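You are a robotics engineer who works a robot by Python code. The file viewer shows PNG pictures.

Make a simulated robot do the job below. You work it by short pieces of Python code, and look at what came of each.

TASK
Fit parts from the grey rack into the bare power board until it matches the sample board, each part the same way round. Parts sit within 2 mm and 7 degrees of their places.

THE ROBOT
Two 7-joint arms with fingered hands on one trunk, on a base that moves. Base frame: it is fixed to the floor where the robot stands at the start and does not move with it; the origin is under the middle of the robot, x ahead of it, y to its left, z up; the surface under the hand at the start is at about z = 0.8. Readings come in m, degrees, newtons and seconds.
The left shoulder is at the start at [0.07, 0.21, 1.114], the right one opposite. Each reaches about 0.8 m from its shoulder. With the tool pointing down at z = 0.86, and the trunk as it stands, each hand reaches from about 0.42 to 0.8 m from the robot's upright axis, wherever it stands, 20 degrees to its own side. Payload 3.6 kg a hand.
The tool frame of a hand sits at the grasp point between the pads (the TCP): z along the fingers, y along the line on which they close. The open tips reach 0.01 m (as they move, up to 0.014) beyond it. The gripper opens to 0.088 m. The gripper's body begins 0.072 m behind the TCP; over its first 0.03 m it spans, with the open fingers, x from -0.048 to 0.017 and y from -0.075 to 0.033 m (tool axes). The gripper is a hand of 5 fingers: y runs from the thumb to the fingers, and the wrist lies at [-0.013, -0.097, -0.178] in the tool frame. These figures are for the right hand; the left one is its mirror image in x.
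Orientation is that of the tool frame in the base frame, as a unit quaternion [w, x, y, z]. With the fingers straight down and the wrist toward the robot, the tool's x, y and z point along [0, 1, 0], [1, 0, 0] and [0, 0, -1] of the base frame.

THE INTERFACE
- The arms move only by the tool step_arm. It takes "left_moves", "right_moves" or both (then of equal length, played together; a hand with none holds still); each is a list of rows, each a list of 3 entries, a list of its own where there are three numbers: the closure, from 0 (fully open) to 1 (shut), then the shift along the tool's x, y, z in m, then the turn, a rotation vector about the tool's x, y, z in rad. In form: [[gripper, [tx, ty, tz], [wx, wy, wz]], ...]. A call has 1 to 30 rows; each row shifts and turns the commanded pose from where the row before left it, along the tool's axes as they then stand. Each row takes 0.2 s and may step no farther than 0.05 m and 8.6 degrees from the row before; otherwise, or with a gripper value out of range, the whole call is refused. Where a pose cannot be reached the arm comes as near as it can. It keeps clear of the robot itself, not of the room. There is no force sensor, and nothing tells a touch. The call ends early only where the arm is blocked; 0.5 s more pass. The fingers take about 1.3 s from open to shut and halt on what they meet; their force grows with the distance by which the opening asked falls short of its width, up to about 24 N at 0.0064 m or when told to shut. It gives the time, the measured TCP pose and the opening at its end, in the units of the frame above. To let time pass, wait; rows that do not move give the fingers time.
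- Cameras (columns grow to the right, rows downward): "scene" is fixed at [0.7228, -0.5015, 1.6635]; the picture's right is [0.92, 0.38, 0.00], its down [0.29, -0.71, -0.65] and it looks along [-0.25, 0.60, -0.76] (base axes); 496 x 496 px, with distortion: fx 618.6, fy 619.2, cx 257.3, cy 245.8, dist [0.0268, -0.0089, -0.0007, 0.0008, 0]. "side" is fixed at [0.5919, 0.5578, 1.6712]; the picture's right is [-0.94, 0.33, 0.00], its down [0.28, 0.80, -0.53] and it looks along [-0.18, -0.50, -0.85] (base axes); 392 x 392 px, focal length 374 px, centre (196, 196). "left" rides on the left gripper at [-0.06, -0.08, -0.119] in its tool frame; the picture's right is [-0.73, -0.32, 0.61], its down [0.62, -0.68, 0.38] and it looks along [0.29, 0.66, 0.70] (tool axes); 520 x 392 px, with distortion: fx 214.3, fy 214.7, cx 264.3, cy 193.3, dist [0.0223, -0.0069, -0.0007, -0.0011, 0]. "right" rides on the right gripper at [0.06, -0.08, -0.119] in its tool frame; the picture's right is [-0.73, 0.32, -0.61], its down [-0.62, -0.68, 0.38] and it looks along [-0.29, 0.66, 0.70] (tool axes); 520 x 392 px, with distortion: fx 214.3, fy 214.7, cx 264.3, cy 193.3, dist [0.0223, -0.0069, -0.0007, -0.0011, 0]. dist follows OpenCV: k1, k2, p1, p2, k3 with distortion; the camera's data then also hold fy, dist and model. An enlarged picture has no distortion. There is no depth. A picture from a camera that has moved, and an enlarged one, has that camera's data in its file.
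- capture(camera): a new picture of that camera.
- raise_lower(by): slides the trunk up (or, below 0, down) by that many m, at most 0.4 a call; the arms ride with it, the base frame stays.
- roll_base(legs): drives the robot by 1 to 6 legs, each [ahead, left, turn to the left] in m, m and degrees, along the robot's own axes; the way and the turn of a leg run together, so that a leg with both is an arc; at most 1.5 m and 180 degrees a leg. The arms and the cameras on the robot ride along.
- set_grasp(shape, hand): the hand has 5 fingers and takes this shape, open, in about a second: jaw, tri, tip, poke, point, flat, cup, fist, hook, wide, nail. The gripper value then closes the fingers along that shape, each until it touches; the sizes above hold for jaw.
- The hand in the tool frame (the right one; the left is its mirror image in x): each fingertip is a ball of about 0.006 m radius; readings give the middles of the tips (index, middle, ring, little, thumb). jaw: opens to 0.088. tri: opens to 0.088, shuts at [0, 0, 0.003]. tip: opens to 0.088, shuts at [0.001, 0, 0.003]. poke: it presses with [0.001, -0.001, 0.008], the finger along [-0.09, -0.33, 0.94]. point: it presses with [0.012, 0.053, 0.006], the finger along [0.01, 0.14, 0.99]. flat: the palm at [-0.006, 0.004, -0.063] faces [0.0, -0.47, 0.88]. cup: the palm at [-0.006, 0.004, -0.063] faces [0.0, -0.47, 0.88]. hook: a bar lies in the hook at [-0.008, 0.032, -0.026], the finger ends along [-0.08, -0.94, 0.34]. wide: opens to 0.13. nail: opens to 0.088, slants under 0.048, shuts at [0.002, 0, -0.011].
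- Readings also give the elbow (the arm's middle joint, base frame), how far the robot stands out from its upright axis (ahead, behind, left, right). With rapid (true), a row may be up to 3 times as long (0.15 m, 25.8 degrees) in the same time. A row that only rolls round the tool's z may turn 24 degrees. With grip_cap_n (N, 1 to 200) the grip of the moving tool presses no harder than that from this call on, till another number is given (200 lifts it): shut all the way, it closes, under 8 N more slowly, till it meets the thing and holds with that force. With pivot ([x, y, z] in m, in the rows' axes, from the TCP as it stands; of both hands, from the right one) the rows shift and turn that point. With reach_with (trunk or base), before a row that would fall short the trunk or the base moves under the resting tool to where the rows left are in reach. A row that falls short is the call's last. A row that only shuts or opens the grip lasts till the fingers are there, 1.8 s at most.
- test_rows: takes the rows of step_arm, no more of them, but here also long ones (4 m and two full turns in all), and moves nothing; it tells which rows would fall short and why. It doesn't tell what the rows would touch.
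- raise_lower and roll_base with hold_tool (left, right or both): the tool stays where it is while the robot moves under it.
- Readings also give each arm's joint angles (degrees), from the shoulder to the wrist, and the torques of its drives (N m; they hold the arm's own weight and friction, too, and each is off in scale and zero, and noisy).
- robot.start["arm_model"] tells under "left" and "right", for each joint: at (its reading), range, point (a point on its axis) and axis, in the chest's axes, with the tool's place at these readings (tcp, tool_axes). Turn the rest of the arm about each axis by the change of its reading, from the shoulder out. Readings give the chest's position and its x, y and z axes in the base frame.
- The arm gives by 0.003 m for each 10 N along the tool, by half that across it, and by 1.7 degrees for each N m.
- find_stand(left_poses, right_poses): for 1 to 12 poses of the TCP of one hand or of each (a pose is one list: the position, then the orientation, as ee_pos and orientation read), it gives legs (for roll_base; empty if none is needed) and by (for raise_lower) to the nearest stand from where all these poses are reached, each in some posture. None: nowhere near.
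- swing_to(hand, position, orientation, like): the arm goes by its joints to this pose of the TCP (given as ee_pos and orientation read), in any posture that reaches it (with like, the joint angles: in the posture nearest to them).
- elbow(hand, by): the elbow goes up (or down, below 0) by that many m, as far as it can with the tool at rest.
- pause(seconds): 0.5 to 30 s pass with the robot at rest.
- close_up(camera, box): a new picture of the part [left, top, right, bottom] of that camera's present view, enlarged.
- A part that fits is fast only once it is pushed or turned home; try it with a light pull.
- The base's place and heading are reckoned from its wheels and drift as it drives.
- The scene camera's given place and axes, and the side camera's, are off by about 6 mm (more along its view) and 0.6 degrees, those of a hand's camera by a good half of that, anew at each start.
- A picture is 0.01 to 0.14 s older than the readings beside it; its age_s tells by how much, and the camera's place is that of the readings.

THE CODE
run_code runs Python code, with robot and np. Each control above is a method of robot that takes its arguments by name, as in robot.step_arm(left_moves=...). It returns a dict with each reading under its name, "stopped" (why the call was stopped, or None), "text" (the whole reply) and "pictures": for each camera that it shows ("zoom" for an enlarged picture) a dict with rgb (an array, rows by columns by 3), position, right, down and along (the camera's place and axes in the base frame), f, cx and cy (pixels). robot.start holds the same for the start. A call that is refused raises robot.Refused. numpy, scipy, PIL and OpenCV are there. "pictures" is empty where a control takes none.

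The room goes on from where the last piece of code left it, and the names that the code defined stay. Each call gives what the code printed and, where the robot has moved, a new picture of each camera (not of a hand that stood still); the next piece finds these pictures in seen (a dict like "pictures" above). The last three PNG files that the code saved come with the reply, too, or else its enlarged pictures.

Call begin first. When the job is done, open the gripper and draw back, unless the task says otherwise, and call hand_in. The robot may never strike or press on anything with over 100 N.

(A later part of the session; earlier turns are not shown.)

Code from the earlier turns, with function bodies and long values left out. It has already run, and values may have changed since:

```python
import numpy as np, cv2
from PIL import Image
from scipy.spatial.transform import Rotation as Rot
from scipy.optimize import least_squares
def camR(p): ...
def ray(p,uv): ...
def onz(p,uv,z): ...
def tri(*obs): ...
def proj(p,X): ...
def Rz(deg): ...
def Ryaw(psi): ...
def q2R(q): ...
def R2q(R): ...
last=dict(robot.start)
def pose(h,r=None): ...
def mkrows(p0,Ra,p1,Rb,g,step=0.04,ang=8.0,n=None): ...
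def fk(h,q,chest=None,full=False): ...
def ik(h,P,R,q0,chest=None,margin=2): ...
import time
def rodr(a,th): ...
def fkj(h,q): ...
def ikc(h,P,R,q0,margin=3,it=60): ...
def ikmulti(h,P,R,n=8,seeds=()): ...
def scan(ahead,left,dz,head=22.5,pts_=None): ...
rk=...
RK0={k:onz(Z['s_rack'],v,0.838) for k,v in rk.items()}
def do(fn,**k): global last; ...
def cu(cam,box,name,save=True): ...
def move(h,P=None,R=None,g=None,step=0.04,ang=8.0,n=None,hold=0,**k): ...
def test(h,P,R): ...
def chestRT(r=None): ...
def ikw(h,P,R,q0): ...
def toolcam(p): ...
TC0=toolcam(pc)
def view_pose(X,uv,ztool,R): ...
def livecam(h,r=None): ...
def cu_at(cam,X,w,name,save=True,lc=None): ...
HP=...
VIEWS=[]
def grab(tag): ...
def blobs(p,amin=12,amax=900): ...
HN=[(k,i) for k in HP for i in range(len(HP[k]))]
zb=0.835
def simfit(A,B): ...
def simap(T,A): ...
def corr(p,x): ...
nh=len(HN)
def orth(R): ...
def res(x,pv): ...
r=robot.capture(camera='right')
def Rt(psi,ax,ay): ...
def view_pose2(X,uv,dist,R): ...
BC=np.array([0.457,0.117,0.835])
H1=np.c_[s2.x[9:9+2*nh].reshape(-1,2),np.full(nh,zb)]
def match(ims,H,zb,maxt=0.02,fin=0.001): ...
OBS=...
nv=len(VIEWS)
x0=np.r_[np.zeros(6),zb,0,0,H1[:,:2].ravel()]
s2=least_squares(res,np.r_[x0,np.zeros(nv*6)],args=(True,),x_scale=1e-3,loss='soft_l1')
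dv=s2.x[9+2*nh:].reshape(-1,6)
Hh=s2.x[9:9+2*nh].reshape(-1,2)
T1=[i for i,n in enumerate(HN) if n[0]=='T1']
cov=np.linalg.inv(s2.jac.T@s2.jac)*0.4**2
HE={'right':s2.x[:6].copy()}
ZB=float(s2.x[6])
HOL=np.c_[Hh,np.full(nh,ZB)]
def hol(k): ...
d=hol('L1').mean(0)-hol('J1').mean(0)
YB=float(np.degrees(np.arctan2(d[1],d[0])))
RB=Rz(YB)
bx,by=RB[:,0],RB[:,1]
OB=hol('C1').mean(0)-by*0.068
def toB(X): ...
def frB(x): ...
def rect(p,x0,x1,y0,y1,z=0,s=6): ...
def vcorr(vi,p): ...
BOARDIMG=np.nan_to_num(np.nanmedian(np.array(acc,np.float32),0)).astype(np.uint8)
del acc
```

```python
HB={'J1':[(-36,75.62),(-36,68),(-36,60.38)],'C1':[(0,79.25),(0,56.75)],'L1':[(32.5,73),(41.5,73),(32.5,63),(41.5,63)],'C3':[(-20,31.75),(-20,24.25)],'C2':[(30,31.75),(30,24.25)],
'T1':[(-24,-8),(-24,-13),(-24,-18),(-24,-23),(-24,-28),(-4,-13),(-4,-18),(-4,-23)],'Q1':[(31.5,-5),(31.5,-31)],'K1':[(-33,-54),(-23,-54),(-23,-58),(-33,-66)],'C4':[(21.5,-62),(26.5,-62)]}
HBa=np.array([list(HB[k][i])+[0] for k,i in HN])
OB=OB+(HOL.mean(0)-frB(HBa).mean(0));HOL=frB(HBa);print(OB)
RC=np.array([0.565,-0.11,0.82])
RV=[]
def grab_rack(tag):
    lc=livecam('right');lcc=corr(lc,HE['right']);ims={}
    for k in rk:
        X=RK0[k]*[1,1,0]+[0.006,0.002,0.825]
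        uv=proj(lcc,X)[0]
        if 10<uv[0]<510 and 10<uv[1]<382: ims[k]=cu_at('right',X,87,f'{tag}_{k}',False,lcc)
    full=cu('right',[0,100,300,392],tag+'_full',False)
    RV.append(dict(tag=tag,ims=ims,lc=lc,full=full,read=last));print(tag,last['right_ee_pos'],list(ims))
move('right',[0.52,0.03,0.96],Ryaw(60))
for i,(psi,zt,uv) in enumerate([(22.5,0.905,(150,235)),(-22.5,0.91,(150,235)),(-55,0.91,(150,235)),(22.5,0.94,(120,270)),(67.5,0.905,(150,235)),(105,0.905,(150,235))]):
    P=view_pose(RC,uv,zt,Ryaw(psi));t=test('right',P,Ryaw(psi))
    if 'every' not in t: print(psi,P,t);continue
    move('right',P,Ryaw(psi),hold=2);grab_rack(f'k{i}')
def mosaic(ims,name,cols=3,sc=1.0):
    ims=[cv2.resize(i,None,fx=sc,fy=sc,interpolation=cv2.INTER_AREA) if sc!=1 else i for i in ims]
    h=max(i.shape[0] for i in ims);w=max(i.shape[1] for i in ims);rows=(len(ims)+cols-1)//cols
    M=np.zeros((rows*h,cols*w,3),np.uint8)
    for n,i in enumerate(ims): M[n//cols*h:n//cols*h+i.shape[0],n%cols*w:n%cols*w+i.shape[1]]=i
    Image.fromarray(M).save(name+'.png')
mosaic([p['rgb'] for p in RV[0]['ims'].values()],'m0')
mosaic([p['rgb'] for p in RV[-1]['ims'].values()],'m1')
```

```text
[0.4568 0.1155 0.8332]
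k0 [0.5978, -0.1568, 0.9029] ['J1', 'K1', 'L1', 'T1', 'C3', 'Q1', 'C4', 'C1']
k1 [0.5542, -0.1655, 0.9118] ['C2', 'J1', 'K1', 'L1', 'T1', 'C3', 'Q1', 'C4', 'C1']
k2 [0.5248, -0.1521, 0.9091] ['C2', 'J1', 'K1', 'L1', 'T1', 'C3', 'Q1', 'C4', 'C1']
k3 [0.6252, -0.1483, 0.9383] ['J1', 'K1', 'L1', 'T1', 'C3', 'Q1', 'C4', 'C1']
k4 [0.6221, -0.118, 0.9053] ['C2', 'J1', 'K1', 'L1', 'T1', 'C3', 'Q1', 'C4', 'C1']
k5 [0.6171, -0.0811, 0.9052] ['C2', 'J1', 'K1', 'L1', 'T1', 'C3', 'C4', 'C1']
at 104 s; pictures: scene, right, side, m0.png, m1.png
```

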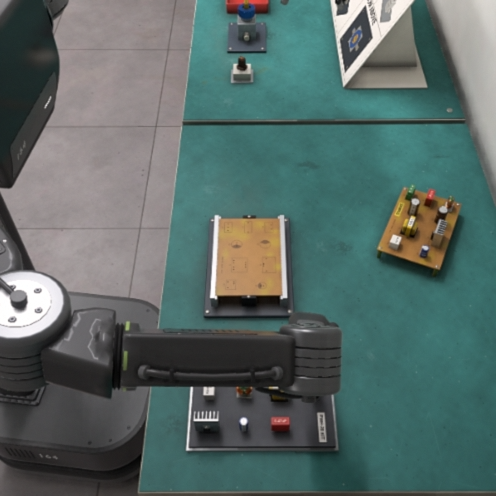

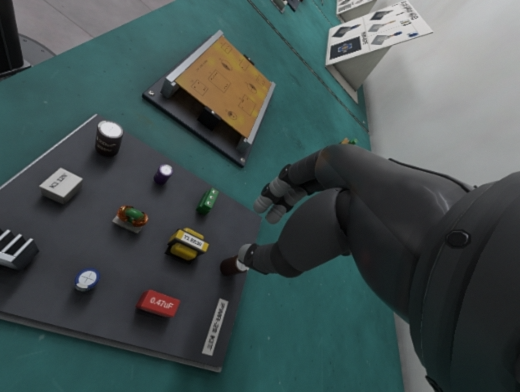

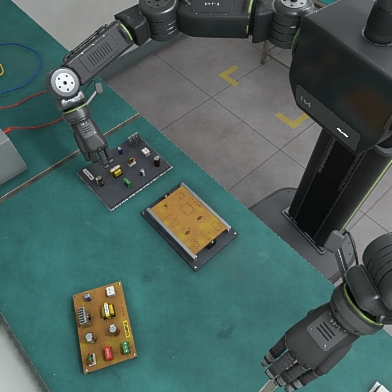

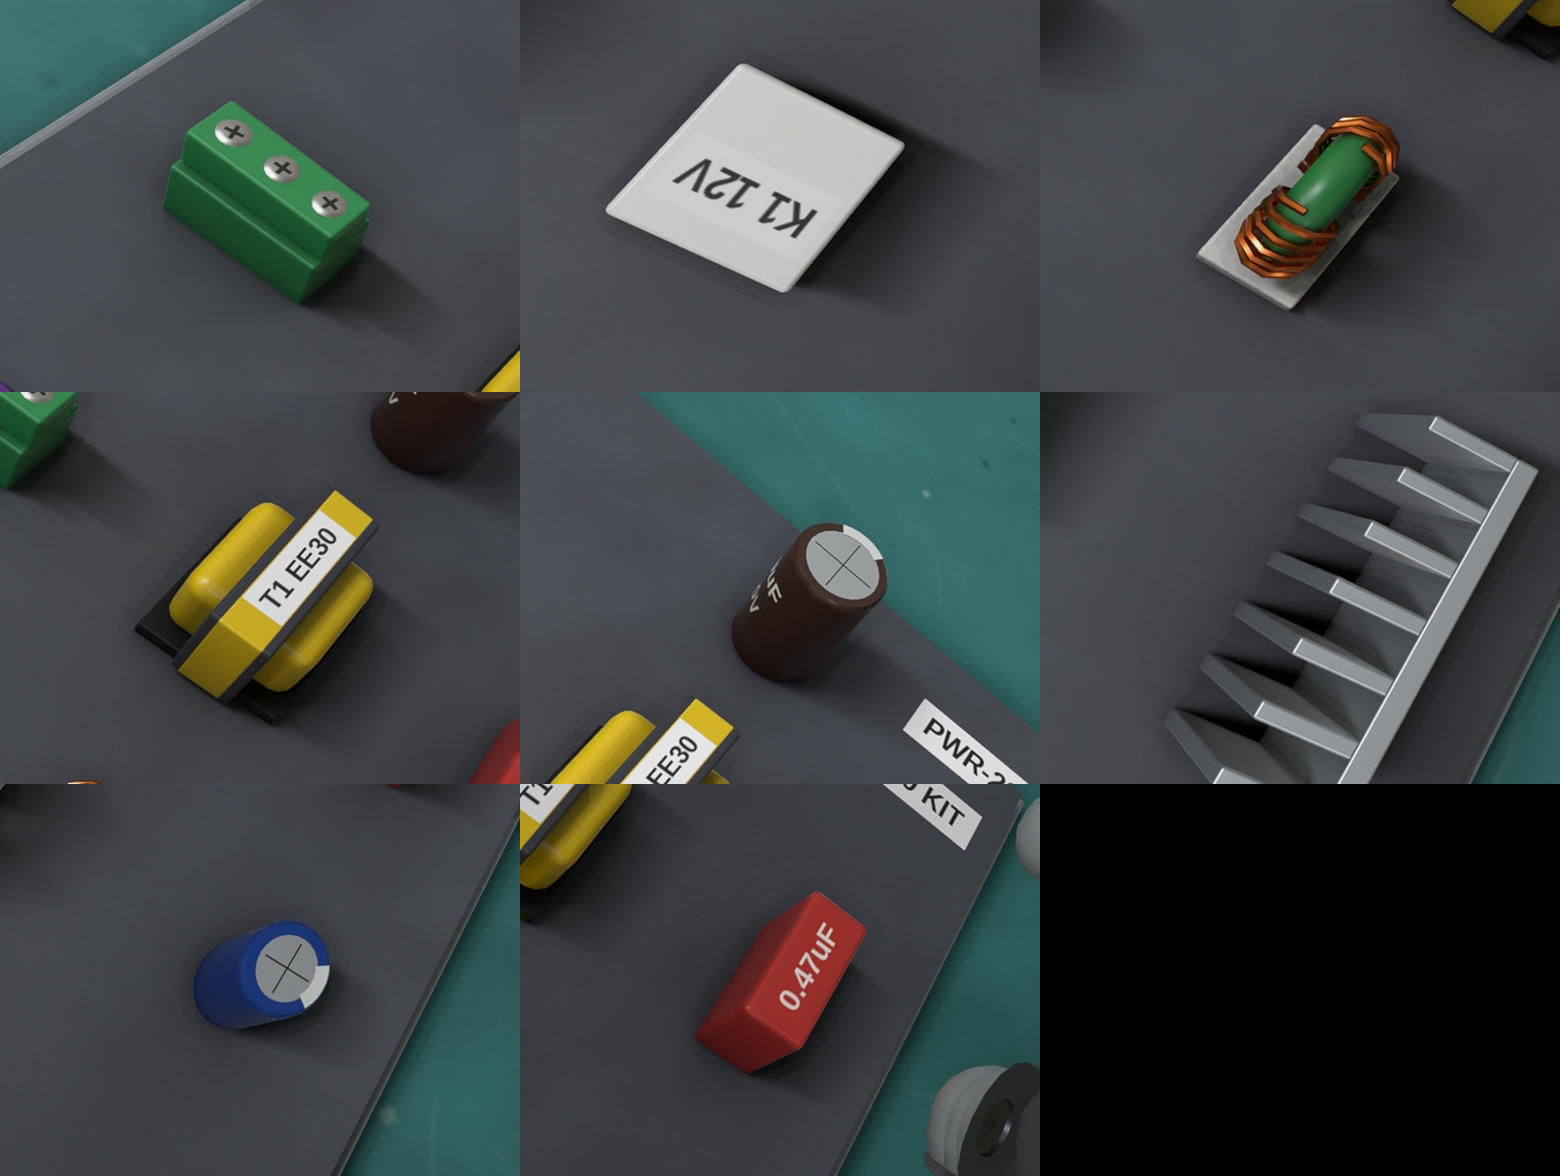

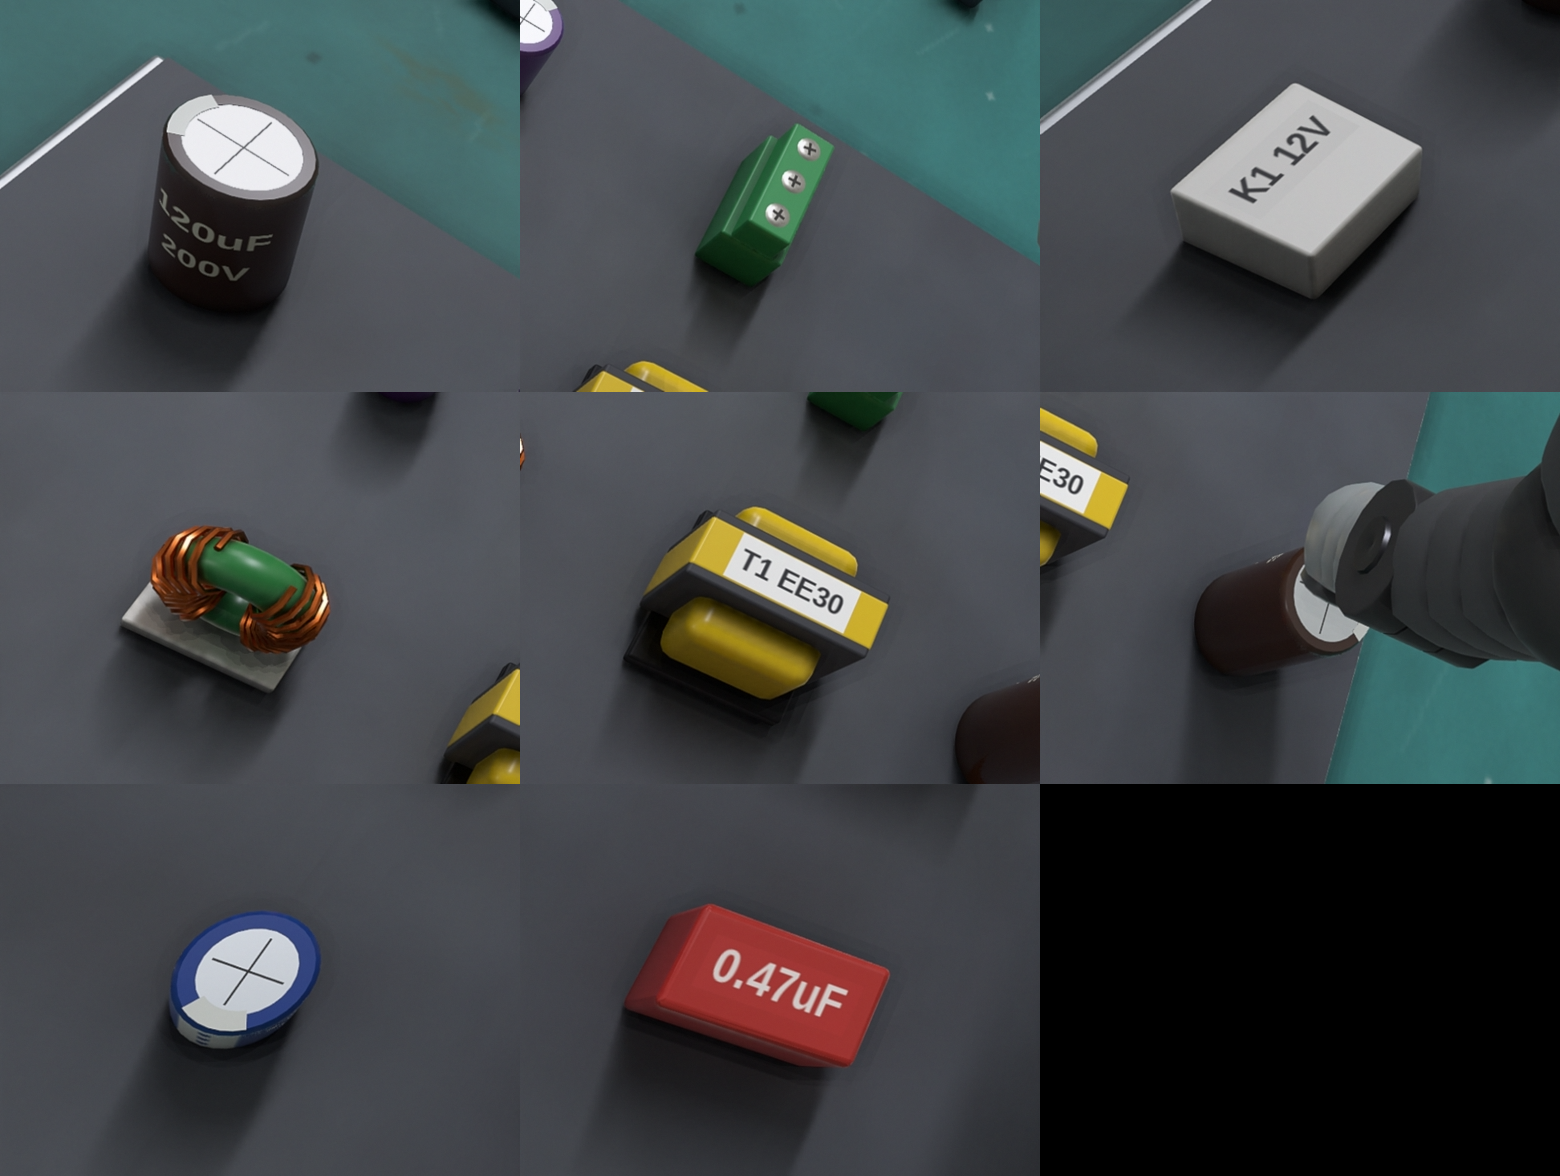

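```python
def hc(p): return corr(p,HE[p['cam']])
def T2(k,a,b,va=0,vb=5):
    a=(a[0]%520+.5,a[1]%392+.5);b=(b[0]%520+.5,b[1]%392+.5)
    X,e=tri((hc(RV[va]['ims'][k]),a),(hc(RV[vb]['ims'][k]),b));print(k,toB(X).round(1),e);return X
for a,b in [((233,132),(809,149)),((281,168),(793,181)),((329,203),(777,214)),((230,101),(833,145)),((369,207),(786,245)),((326,251),(747,222)),((185,134),(797,124)),((301,302),(697,256)),((360,261),(752,285))]: T2('J1',a,b)
for a,b in [((786,293),(1170,191)),((605,210),(1294,82)),((742,63),(1423,147)),((905,145),(1312,256))]: T2('K1',a,b)
for a,b in [((1291,309),(122,621)),((1398,177),(273,690))]: T2('L1',a,b)
for a,b in [((335,490),(888,607)),((373,520),(871,647)),((258,654),(695,558)),((214,622),(716,517)),((276,722),(624,660))]: T2('T1',a,b)
T2('C4',(287,968),(248,971))
for a,b in [((817,891),(891,969)),((867,929),(850,1066)),((800,1047),(657,1004)),((748,1010),(707,904)),((749,1074),(626,1009))]: T2('C1',a,b)
mosaic([p['rgb'] for p in RV[2]['ims'].values()],'m2')
mosaic([p['rgb'] for p in RV[4]['ims'].values()],'m4')
```

```text
J1 [  45.5 -188.6    3.5] [0.68, 0.68]
J1 [  45.4 -196.     3.4] [0.73, 0.73]
J1 [  45.4 -203.6    3.6] [0.74, 0.74]
J1 [  49.1 -185.1    3.5] [0.65, 0.65]
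J1 [  49.4 -207.1    2.3] [0.77, 0.77]
J1 [  41.3 -207.     1. ] [0.13, 0.13]
J1 [  41.6 -184.8    2.4] [0.48, 0.48]
J1 [  40.5 -207.1  -17. ] [0.69, 0.69]
J1 [  50.8 -208.5  -14.5] [0.29, 0.29]
K1 [ -63.5 -256.4   -3.1] [0.86, 0.86]
K1 [ -63.5 -238.    -2.9] [0.95, 0.95]
K1 [ -48.6 -238.    -2.7] [0.86, 0.86]
K1 [ -48.6 -256.3   -2.8] [0.86, 0.86]
L1 [ -15.6 -253.9  -15.8] [0.76, 0.76]
L1 [   5.9 -253.7  -15.9] [0.79, 0.79]
T1 [  61.2 -243.3    5.8] [0.68, 0.68]
T1 [  60.6 -250.6    7. ] [0.46, 0.46]
T1 [  31.5 -250.2    6. ] [0.11, 0.11]
T1 [  31.8 -242.8    5. ] [0.42, 0.42]
T1 [  33.7 -260.1  -16. ] [0.84, 0.84]
C4 [  -4.8 -298.2    2.3] [0.79, 0.79]
C1 [  58.6 -292.3    2.5] [0.59, 0.59]
C1 [  59.  -303.7    1.8] [0.7, 0.7]
C1 [  34.3 -303.9    1.2] [0.79, 0.79]
C1 [  33.5 -292.8    3.1] [0.6, 0.6]
C1 [  34.4 -304.1  -18.3] [0.61, 0.61]
at 104 s; pictures: m2.png, m4.png
```

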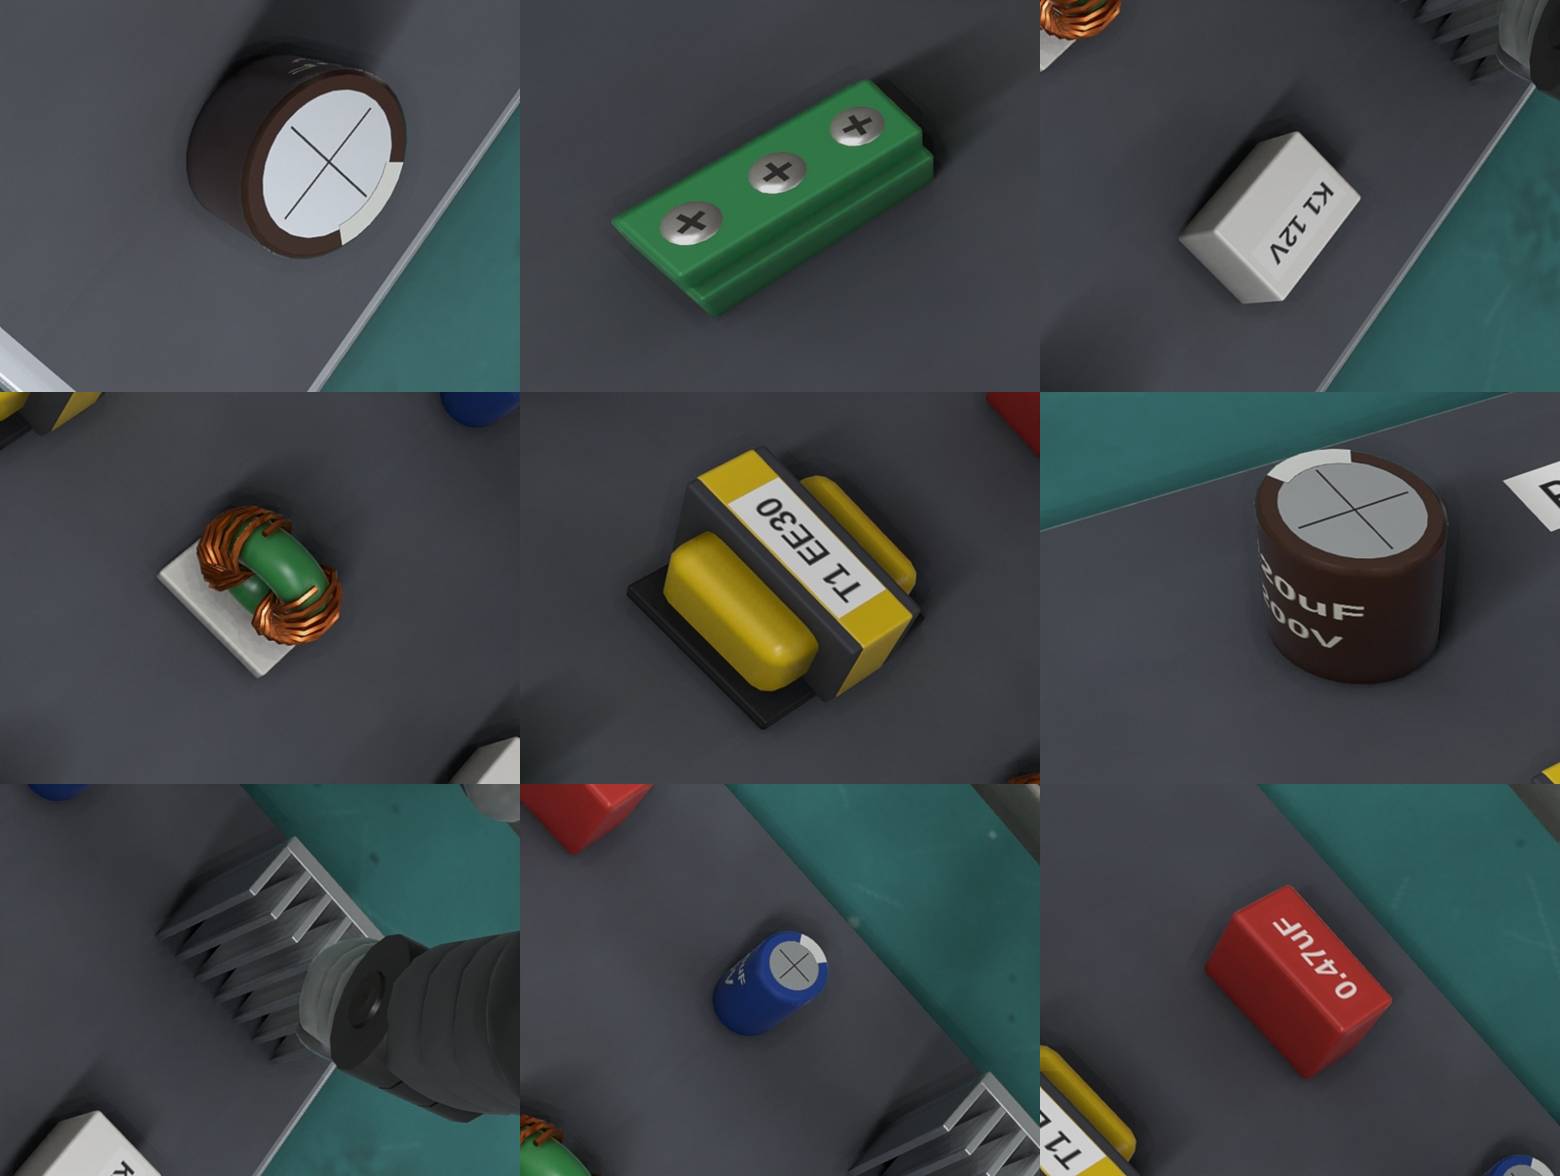

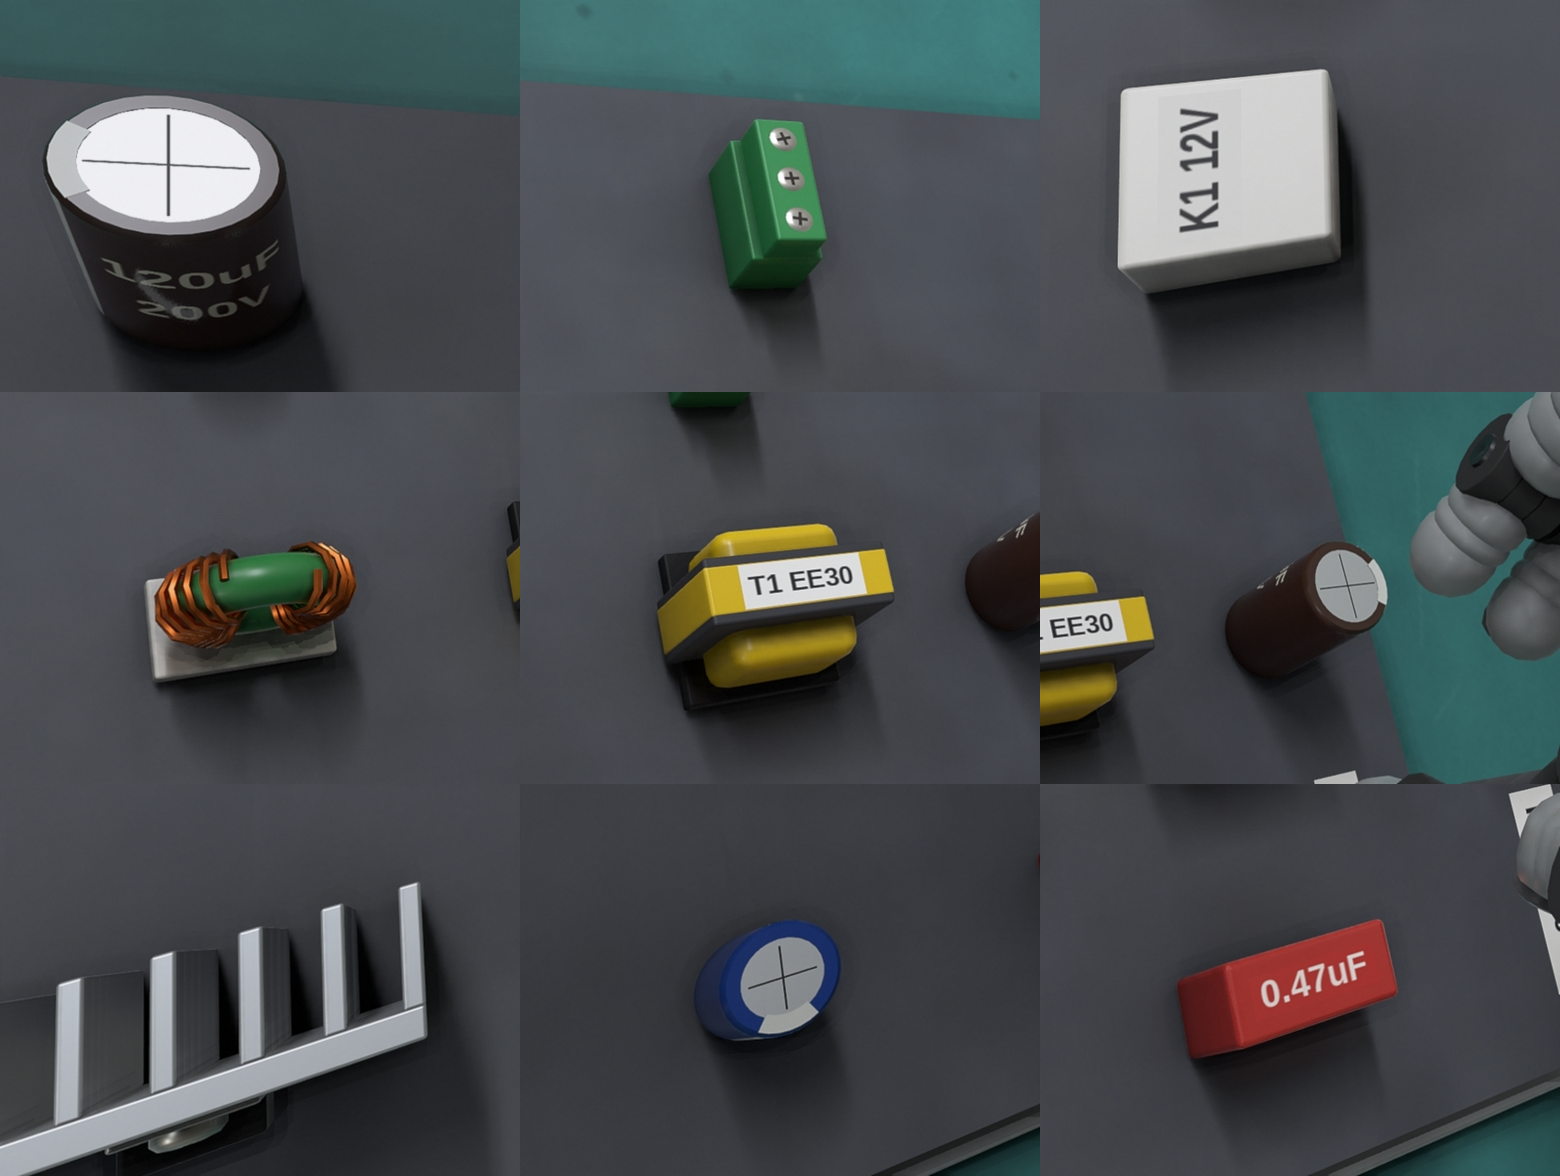

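```python
FE={ # name: part, {view:(u,v)}
'Ja':('J1',{0:(233,132),2:(690,222),4:(783,138),5:(809,149)}),
'Jb':('J1',{0:(281,168),2:(777,172),4:(791,177),5:(793,181)}),
'Jc':('J1',{0:(329,203),2:(857,125),4:(799,218),5:(777,214)}),
'Jt++':('J1',{0:(230,101),2:(611,221),4:(803,121),5:(833,145)}),
'Jt+-':('J1',{0:(369,207),2:(866,79),4:(826,238),5:(786,245)}),
'Jt--':('J1',{0:(326,251),2:(922,130),4:(776,239),5:(747,222)}),
'Jt-+':('J1',{0:(185,134),2:(682,276),4:(755,120),5:(797,124)}),
'Jm--':('J1',{2:(934,156),5:(722,232),4:(753,258)}),
'Jm-+':('J1',{0:(172,166),2:(703,297),5:(768,135),4:(731,141)}),
'Jb--':('J1',{0:(301,302),5:(697,256),4:(730,289)}),
'Jb+-':('J1',{0:(360,261),5:(752,285),4:(803,287)}),
'C2':('C2',{2:(329,161),4:(168,164),5:(244,147)}),
'C3':('C3',{0:(843,565),2:(1355,509),4:(1347,584)}),
'C4':('C4',{0:(287,968),2:(794,965),4:(782,977),5:(248,971)}),
'K--':('K1',{0:(786,293),5:(1170,191),2:(1361,198),4:(1118,266)}),
'K-+':('K1',{0:(605,210),5:(1294,82),2:(1283,301),4:(1121,89)}),
'K++':('K1',{0:(742,63),5:(1423,147),2:(1218,232),4:(1327,69)}),
'K+-':('K1',{0:(905,145),5:(1312,256),2:(1297,131),4:(1333,237)}),
'Kb+-':('K1',{5:(1313,298),2:(1258,145),4:(1341,261)}),
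'L--':('L1',{0:(1291,309),5:(122,621),4:(154,679)}),
'L-+':('L1',{0:(1197,255),2:(260,674),4:(145,580)}),
'L++':('L1',{0:(1314,125),2:(158,574)}),
'L+-':('L1',{0:(1398,177),5:(273,686),4:(336,645)}),
'T++':('T1',{0:(335,490),5:(888,607),2:(699,479),4:(884,549)}),
'T+-':('T1',{0:(373,520),5:(871,647),2:(754,449),4:(893,591)}),
'T--':('T1',{0:(258,654),5:(695,558),2:(913,612),4:(717,615)}),
'T-+':('T1',{0:(214,622),5:(716,517),2:(867,649),4:(703,567)}),
'Tl-+':('T1',{0:(179,669),2:(836,696),4:(659,609)}),
'Tb--':('T1',{0:(276,722),5:(624,660),4:(685,708)}),
'Tb-+':('T1',{0:(135,628),2:(763,724),4:(661,555)}),
'R++':('C1',{0:(817,891),5:(891,969),2:(1234,910),4:(1382,919)}),
'R+-':('C1',{0:(867,929),5:(850,1066),2:(1290,884),4:(1397,992)}),
'R--':('C1',{0:(800,1047),5:(657,1004),2:(1393,998),4:(1242,1047)}),
'R-+':('C1',{0:(748,1010),5:(707,904),2:(1343,1033),4:(1231,963)}),
'Rb-+':('C1',{0:(697,1036),2:(1308,1078),4:(1178,982)}),
'Qp':('Q1',{0:(1538,469),2:(293,838),4:(427,1037)}),
'Qf':('Q1',{0:(1433,422),2:(251,893),4:(410,885)}),
'Qf2':('Q1',{0:(1401,474),2:(274,916),4:(333,907)}),
'Qf3':('Q1',{0:(1368,528),2:(295,940),4:(250,929)}),
'Qb':('Q1',{0:(1358,420),2:(159,935)}),
}
names=list(FE);vs=[0,2,4,5]
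def pert(p,d):
    q=dict(p);q['position']=p['position']+d[:3];q['right'],q['down'],q['along']=(Rot.from_rotvec(d[3:6]).as_matrix()@camR(p)).T;return q
ob=[(i,v,hc(RV[v]['ims'][FE[n][0]]),np.array([u[0]%520+.5,u[1]%392+.5])) for i,n in enumerate(names) for v,u in FE[n][1].items()]
X0=np.array([tri(*[(o[2],o[3]) for o in ob if o[0]==i])[0] for i in range(len(names))])
def rr(x):
    d={v:x[6*j:6*j+6] for j,v in enumerate(vs)};X=x[24:].reshape(-1,3);r=[]
    for i,v,p,u in ob: r.append((proj(pert(p,d[v]),X[i])[0]-u)*(1.5 if names[i] in('Ja','Jb','Jc','C2','C3','C4') else .6))
    D=x[:24].reshape(-1,6)
    return np.r_[np.ravel(r),(D[:,:3]/0.0005).ravel(),(D[:,3:]/0.0012).ravel()]
s=least_squares(rr,np.r_[np.zeros(24),X0.ravel()],x_scale=1e-3,loss='soft_l1')
print(s.x[:24].reshape(-1,6)*1000,np.sqrt(np.mean(s.fun**2)))
RD={v:s.x[6*j:6*j+6] for j,v in enumerate(vs)};FX=dict(zip(names,s.x[24:].reshape(-1,3)))
for n in names: print(n,toB(FX[n]).round(2))
```

```text
[[-1.1776 -0.0888 -0.0431 -0.1515  0.3992  0.2968]
 [-0.2298 -0.2527  0.0893 -0.2799  0.2073  2.0549]
 [ 0.4249 -0.0597  0.2958 -0.1422 -0.0386 -0.8495]
 [ 0.4774  0.5574 -0.3742  0.5483 -0.7225 -1.9377]] 0.8095019324072251
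Ja [  46.85 -186.6    -0.25]
Jb [  46.76 -194.21   -0.15]
Jc [  46.77 -201.84   -0.12]
Jt++ [  51.02 -182.7    -0.86]
Jt+- [  50.88 -205.51   -1.02]
Jt-- [  42.61 -205.56   -1.35]
Jt-+ [  42.65 -183.15   -0.7 ]
Jm-- [  41.03 -205.69   -8.26]
Jm-+ [  41.09 -183.21   -8.23]
Jb-- [  41.59 -205.61  -21.06]
Jb+- [  52.44 -206.86  -18.29]
C2 [ -56.6  -194.42    9.59]
C3 [  98.9  -246.05    9.66]
C4 [  -4.67 -298.11   -0.5 ]
K-- [ -64.13 -255.51   -6.  ]
K-+ [ -64.14 -236.95   -6.01]
K++ [ -49.02 -236.99   -5.7 ]
K+- [ -48.98 -255.58   -6.16]
Kb+- [ -49.19 -255.48  -21.56]
L-- [ -15.53 -253.11  -19.21]
L-+ [ -15.57 -239.34  -19.13]
L++ [   6.09 -239.26  -19.31]
L+- [   5.97 -252.81  -17.78]
T++ [  62.11 -242.54    3.36]
T+- [  61.9  -249.85    3.88]
T-- [  32.39 -249.79    4.34]
T-+ [  31.99 -242.42    3.61]
Tl-+ [  32.23 -242.47  -18.47]
Tb-- [  34.36 -259.36  -19.28]
Tb-+ [  34.41 -233.3   -19.38]
R++ [  59.82 -292.24   -0.39]
R+- [  59.85 -303.66   -0.7 ]
R-- [  34.81 -303.89   -0.96]
R-+ [  34.54 -292.41   -0.3 ]
Rb-+ [  34.45 -292.51  -20.02]
Qp [ -39.62 -304.1    12.68]
Qf [ -40.34 -290.29   13.16]
Qf2 [ -45.76 -290.28   13.45]
Qf3 [ -51.18 -290.18   13.61]
Qb [ -40.54 -290.17  -20.4 ]
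at 104 s; pictures: none, as the robot has not moved
```

```python
from scipy.ndimage import map_coordinates, gaussian_filter1d
def B_(x0,x1,y0,y1,z0,z1,r=0.0,w=1.0,solid=True): return ('box',np.array([x0,y0,z0],float),np.array([x1,y1,z1],float),r,w,solid)
DIM={'C1':dict(a=5.85,b=13,h=20.3,r=.7),'K1':dict(a=7.75,b=9.5,h=15.3,r=.7),
'J1':dict(a=5.9,b=11.5,h1=13,a2=4.3,h=20.2,hs=20.8,rs=2.6),
'T1':dict(a=13,b=13,h0=2,ca=5.2,cb=15,z0=2.5,h=25,ta=3.7),
'L1':dict(a=7,b=11,h0=2.2),
'Q1':dict(x0=-6,x1=-3.5,x2=8,b=17,h=34,t=.7),
'CB':dict(R=9,h=30.5,rd=7.2,r=.8),'C4':dict(R=6.3,h=20.5,rd=4.4,r=.8)}
def model(k,d=None):
    d=d or DIM[k];g=lambda *n:[d[i] for i in n]
    if k in('C1','K1'):
        a,b,h,r=g('a','b','h','r');return [B_(-a,a,-b,b,0,h,r)]
    if k=='J1':
        a,b,h1,a2,h,hs,rs=g('a','b','h1','a2','h','hs','rs')
        return [B_(-a,a,-b,b,0,h1,.4),B_(-a2,a2,-b,b,h1-3,h,.4)]+[('circ',np.array([0,y,h]),rs,1.0) for y in(-7.62,0,7.62)]
    if k=='T1':
        a,b,h0,ca,cb,z0,h,ta=g('a','b','h0','ca','cb','z0','h','ta')
        return [B_(-a,a,-b,b,0,h0,.3,.6),B_(-ca,ca,-cb,cb,z0,h-.1,.3,.6),B_(-12,12,-10.5,10.5,6,20,2.5,0)]+\
          [('seg',np.array([s*ta,-cb,h]),np.array([s*ta,cb,h]),'step',1.,np.array([0,0,1.])) for s in(-1,1)]+\
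          [('seg',np.array([s*ta,t*(cb+.1),z0]),np.array([s*ta,t*(cb+.1),h]),'step',1.,np.array([0,t,0.])) for s in(-1,1) for t in(-1,1)]
    if k=='L1':
        a,b,h0=g('a','b','h0');return [B_(-a,a,-b,b,0,h0,.4),B_(-4.5,4.5,-11,11,5,21,2,0)]
    if k=='Q1':
        x0,x1,x2,b,h,t=g('x0','x1','x2','b','h','t')
        return [B_(x0,x1,-b,b,0,h,.2),B_(x0-4.6,x0,-5,5,3,19,0,0)]+[B_(x1-1,x2,y-t,y+t,0,h,.2) for y in np.linspace(-b+t,b-t,7)]
    if k in('CB','C4'):
        R,h,rd,r=g('R','h','rd','r');L=rd*.85
        return [('cyl',R,0,h,r,1.),('circ',np.array([0,0,h]),rd,1.),('seg',np.array([-L,0,h]),np.array([L,0,h]),'dark',1.5,np.array([0,0,1.])),('seg',np.array([0,-L,h]),np.array([0,L,h]),'dark',1.5,np.array([0,0,1.]))]
def unit(v): return v/np.linalg.norm(v,axis=-1,keepdims=True)
KIND={'step':0,'dark':1,'pin':2}
def samples(M,C,counts=None,ds=1.0):
    # returns P,T,kind,w ; with counts (frozen structure) the same samples are given again
    Ps=[];Ts=[];Ks=[];Ws=[];rec=[] if counts is None else None;it=iter(counts) if counts is not None else None
    def fz(v):
        if rec is not None: rec.append(v);return v
        return next(it)
    def add(P,T,k,w): Ps.append(P);Ts.append(np.broadcast_to(T,P.shape));Ks.append(np.full(len(P),k));Ws.append(np.broadcast_to(w,len(P)))
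    I=np.eye(3)
    for m in M:
        if m[0]=='box':
            _,lo,hi,r,w,_s=m
            if w==0: continue
            for ax in range(3):
                i,j=[a for a in range(3) if a!=ax];n=fz(max(2,int((hi[ax]-lo[ax])/ds)));mg=min(r+.5,(hi[ax]-lo[ax])*.35)
                t=np.linspace(lo[ax]+mg,hi[ax]-mg,n)
                for si in(-1,1):
                    for sj in(-1,1):
                        e=np.zeros((n,3));e[:,ax]=t;e[:,i]=hi[i]-r if si>0 else lo[i]+r;e[:,j]=hi[j]-r if sj>0 else lo[j]+r
                        v=C-e[n//2];f=fz((bool(si*v[i]>0),bool(sj*v[j]>0)));no=(si*I[i]+sj*I[j])/2**.5
                        if not any(f): continue
                        if all(f): add(e+r*no,I[ax],0,w*.35)
                        else:
                            nn=unit(np.cross(I[ax],v));nn*=np.sign(nn@no);add(e+r*nn,I[ax],0,w*(.6 if (ax<2 and lo[2]==0 and sj<0) else 1))
        elif m[0]=='circ':
            _,c,R,w=m
            if not fz(bool(C[2]>c[2]+20)): continue
            a=np.linspace(0,2*np.pi,fz(int(2*np.pi*R/ds)),endpoint=False);u=np.stack([np.cos(a),np.sin(a),0*a],1)
            add(c+R*u,np.cross(I[2],u),0,w)
        elif m[0]=='seg':
            _,a,b,k,w,nrm=m
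            if nrm is not None and not fz(bool(unit(C-a)@nrm>0.15)): continue
            n=fz(max(3,int(np.linalg.norm(b-a)/(ds if k!='pin' else ds/2))));t=np.linspace(.08,.92,n)[:,None];add(a+(b-a)*t,unit(b-a),KIND[k],w)
        elif m[0]=='cyl':
            _,R,z0,z1,r,w=m;ph=np.arctan2(C[1],C[0]);D=np.hypot(C[0],C[1]);da=np.arccos(min(.99,R/D))
            n=fz(int((z1-z0)/ds));t=np.linspace(z0+r+1,z1-r-1,n)
            for sg in(-1,1): add(np.stack([np.full(n,R*np.cos(ph+sg*da)),np.full(n,R*np.sin(ph+sg*da)),t],1),I[2],0,w)
            for zz,up in((z0+r,-1),(z1-r,1)):
                near=fz(bool((C[2]-zz)*up<0))
                n=fz(int(np.pi*R/ds));a=ph+(np.linspace(-da+.1,da-.1,n) if near else np.linspace(da+.1,2*np.pi-da-.1,n))
                u=np.stack([np.cos(a),np.sin(a),0*a],1);e=(R-r)*u+[0,0,zz];T=np.cross(I[2],u);nn=unit(np.cross(T,C-e));nn*=np.sign((nn*(u+[0,0,up])).sum(1))[:,None]
                add(e+r*nn,T,0,w*(.6 if up<0 else 1))
    return np.vstack(Ps),np.vstack(Ts),np.concatenate(Ks),np.concatenate(Ws),rec
def occluded(M,P,C):
    D=C-P;oc=np.zeros(len(P),bool)
    for m in M:
        if m[0]=='box' and m[5]:
            e=0.12+0.32*m[3];lo=m[1]+e;hi=m[2]-e
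            with np.errstate(divide='ignore',invalid='ignore'): t1=(lo-P)/D;t2=(hi-P)/D
            tn=np.minimum(t1,t2).max(1);tf=np.maximum(t1,t2).min(1);oc|=(tn<tf)&(tf>0)
        elif m[0]=='cyl':
            R=m[1]-.4;s=np.linspace(0,60,120)[None,:,None];Q=P[:,None]+unit(D)[:,None]*s
            oc|=((np.hypot(Q[...,0],Q[...,1])<R)&(Q[...,2]>m[2]+.4)&(Q[...,2]<m[3]-.4)).any(1)
    return oc
def camB(p): # camera in board mm frame
    return dict(C=toB(p['position']),R=RB.T@orth(camR(p)),f=p['f'],c=np.array([p['cx'],p['cy']]),rgb=p['rgb'],cam=p.get('cam'))
def prB(c,X):
    q=(X-c['C'])@c['R'];return c['c']+c['f']*q[:,:2]/q[:,2:]
def Pz(x,y,z,yaw): return (np.array([x,y,z],float),Rz(yaw))
def feat(c):
    if 'F' not in c: c['F']=cv2.GaussianBlur(np.sqrt(c['rgb'].astype(np.float32)+4),(0,0),0.7)
    return c['F']
def search(c,uv,nr,kind,L,pinw=3):
    F=feat(c);s=np.arange(-L-6,L+6.01,.5);tg=np.stack([-nr[:,1],nr[:,0]],1);prof=0
    for o in(-2,-1,0,1,2):
        q=(uv[:,None]+s[None,:,None]*nr[:,None]+o*tg[:,None]-.5).astype(np.float32)
        prof=prof+cv2.remap(F,q[...,0],q[...,1],cv2.INTER_LINEAR,borderMode=cv2.BORDER_REPLICATE)/5
    g=np.linalg.norm(gaussian_filter1d(prof,1.6,axis=1,order=1),axis=2)*2
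    gd=gaussian_filter1d(prof.mean(2),2.2,axis=1,order=2)*8
    gp=-gaussian_filter1d(prof[...,2],pinw,axis=1,order=2)*2*pinw**2/2
    g=np.where(kind[:,None]==0,g,np.where(kind[:,None]==1,gd,gp))
    pk=np.zeros_like(g,bool);pk[:,1:-1]=(g[:,1:-1]>=g[:,2:])&(g[:,1:-1]>g[:,:-2]);pk&=np.abs(s)<=L
    sc=np.where(pk,np.sqrt(np.clip(g,0,1.0))*np.exp(-.5*(s/(L*.6))**2),0);j=np.clip(sc.argmax(1),1,len(s)-2);i=np.arange(len(uv))
    a,b,cc=g[i,j-1],g[i,j],g[i,j+1];off=s[j]+.5*np.clip(.5*(a-cc)/np.minimum(a-2*b+cc,-1e-9),-1,1)
    return off,np.where(sc.max(1)>0,np.clip((b-0.07)/0.3,0,1),0)
def collect(M,ps,c,L,mask=None):
    t,R=ps;Cl=R.T@(c['C']-t);P,T,K,W,rec=samples(M,Cl)
    uv=prB(c,P@R.T+t);tg=prB(c,(P+.1*T)@R.T+t)-uv;ln=np.linalg.norm(tg,axis=1);tg/=ln[:,None];nr=np.stack([tg[:,1],-tg[:,0]],1)
    H,Wd=c['rgb'].shape[:2];pxmm=c['f']/np.linalg.norm(Cl)
    ok=~occluded(M,P,Cl)&(uv[:,0]>4)&(uv[:,1]>4)&(uv[:,0]<Wd-4)&(uv[:,1]<H-4)&(ln>0.1*pxmm*.2)
    if mask is not None: ok&=~mask(c,P@R.T+t)
    idx=np.nonzero(ok)[0]
    if len(idx)==0: return None
    off,q=search(c,uv[idx],nr[idx],K[idx],max(2.0,L*pxmm),max(2,0.7*pxmm))
    return dict(rec=rec,idx=idx,nr=nr[idx],tgt=uv[idx]+off[:,None]*nr[idx],w=W[idx]*q,uv=uv[idx],pxmm=pxmm,kind=K[idx])
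def eres(M,ps,c,o):
    t,R=ps;P=samples(M,R.T@(c['C']-t),o['rec'])[0][o['idx']]
    return ((prB(c,P@R.T+t)-o['tgt'])*o['nr']).sum(1)
def overlay(M,ps,c,o=None,half=None,sc=2,extra=None):
    t,R=ps;Cl=R.T@(c['C']-t);P=samples(M,Cl,ds=.8)[0];uv=prB(c,P[~occluded(M,P,Cl)]@R.T+t)
    ce=(uv.max(0)+uv.min(0))/2;hf=half*c['f']/np.linalg.norm(Cl) if half else (uv.max(0)-uv.min(0)).max()/2+25
    k=260/hf;A=np.array([[k,0,260-k*ce[0]+.5*k-.5],[0,k,260-k*ce[1]+.5*k-.5]]);im=cv2.warpAffine(c['rgb'],A,(520,520),flags=cv2.INTER_CUBIC)
    for u in (uv-ce)*k+260-.5: cv2.circle(im,(int(u[0]*16),int(u[1]*16)),16,(255,0,255),-1,cv2.LINE_AA,4)
    if extra is not None:
        for u in (prB(c,extra)-ce)*k+260-.5: cv2.circle(im,(int(u[0]*16),int(u[1]*16)),28,(0,255,255),-1,cv2.LINE_AA,4)
    return im
MK={'J1':'J1','K1':'K1','L1':'L1','T1':'T1','Q1':'Q1','C4':'C4','C1':'C1','C2':'CB','C3':'CB'}
RP={'C2':(-56.6,-194.4,0),'J1':(46.8,-194.25,180),'K1':(-56.57,-246.25,180),'L1':(-4.75,-246.2,90),'T1':(47.1,-246.15,90),'C3':(98.9,-246.05,180),'Q1':(-56.6,-298.1,90),'C4':(-4.67,-298.1,90),'C1':(47.25,-298.05,90)}
ZR=-21.0
def rcam(v,k): return camB(pert(hc(RV[v]['ims'][k]),RD[v]))
def fitdims(k,free):
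    mk=MK[k];d=dict(DIM[mk]);cams=[rcam(v,k) for v in vs if k in RV[v]['ims']]
    x=np.r_[RP[k],[d[n] for n in free]];xi=x.copy()
    def un(x): return model(mk,{**d,**dict(zip(free,x[3:]))}),Pz(x[0],x[1],ZR,x[2])
    for L in(1.0,.6,.4,.3):
        M,ps=un(x);os=[collect(M,ps,c,L) for c in cams]
        def f(x):
            M,ps=un(x);return np.r_[np.concatenate([eres(M,ps,c,o)*o['w'] for c,o in zip(cams,os)]),(x-xi)*1.0]
        s=least_squares(f,x,loss='cauchy',f_scale=.6,max_nfev=12);x=s.x
    M,ps=un(x);print(k,x[:3].round(2),dict(zip(free,x[3:].round(2))),np.median(np.abs(s.fun)).round(2))
    return x,[overlay(M,ps,c) for c in cams]
t0=time.time();FD={};ims=[]
for k in ['C1','K1','J1','C2']:
    FD[k],im=fitdims(k,list(DIM[MK[k]]));ims+=im[:3]
mosaic(ims,'fit1',4,0.8);print(time.time()-t0);ims=[]
for k in ['T1','L1','Q1','C4']:
    FD[k],im=fitdims(k,[n for n in DIM[MK[k]] if n!='x0']);ims+=im[:3]
mosaic(ims,'fit2',4,0.8)
FD['C3'],im=fitdims('C3',list(DIM['CB']))
```

```text
C1 [  47.21 -298.03   90.21] {'a': np.float64(6.02), 'b': np.float64(12.99), 'h': np.float64(20.6), 'r': np.float64(1.05)} 0.16
K1 [ -56.55 -246.25  180.1 ] {'a': np.float64(7.7), 'b': np.float64(9.47), 'h': np.float64(15.11), 'r': np.float64(0.51)} 0.14
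J1 [  46.85 -194.26  179.87] {'a': np.float64(5.97), 'b': np.float64(11.46), 'h1': np.float64(12.72), 'a2': np.float64(4.28), 'h': np.float64(20.6), 'hs': np.float64(20.8), 'rs': np.float64(2.23)} 0.21
C2 [ -56.62 -194.4     0.05] {'R': np.float64(8.99), 'h': np.float64(30.46), 'rd': np.float64(6.94), 'r': np.float64(1.12)} 0.25
9.001111507415771
T1 [  47.19 -246.12   90.11] {'a': np.float64(12.91), 'b': np.float64(12.94), 'h0': np.float64(2.75), 'ca': np.float64(5.34), 'cb': np.float64(14.89), 'z0': np.float64(1.38), 'h': np.float64(24.5), 'ta': np.float64(3.71)} 0.21
L1 [  -4.71 -246.2    90.04] {'a': np.float64(7.04), 'b': np.float64(10.98), 'h0': np.float64(2.39)} 0.09
Q1 [ -56.52 -298.12   90.17] {'x1': np.float64(-3.31), 'x2': np.float64(7.87), 'b': np.float64(16.98), 'h': np.float64(34.38), 't': np.float64(0.81)} 0.14
C4 [  -4.66 -298.1    90.02] {'R': np.float64(6.52), 'h': np.float64(20.46), 'rd': np.float64(4.49), 'r': np.float64(0.92)} 0.23
C3 [  99.05 -246.12  180.09] {'R': np.float64(8.92), 'h': np.float64(30.41), 'rd': np.float64(6.94), 'r': np.float64(0.39)} 0.37
at 104 s; pictures: fit1.png, fit2.png
```

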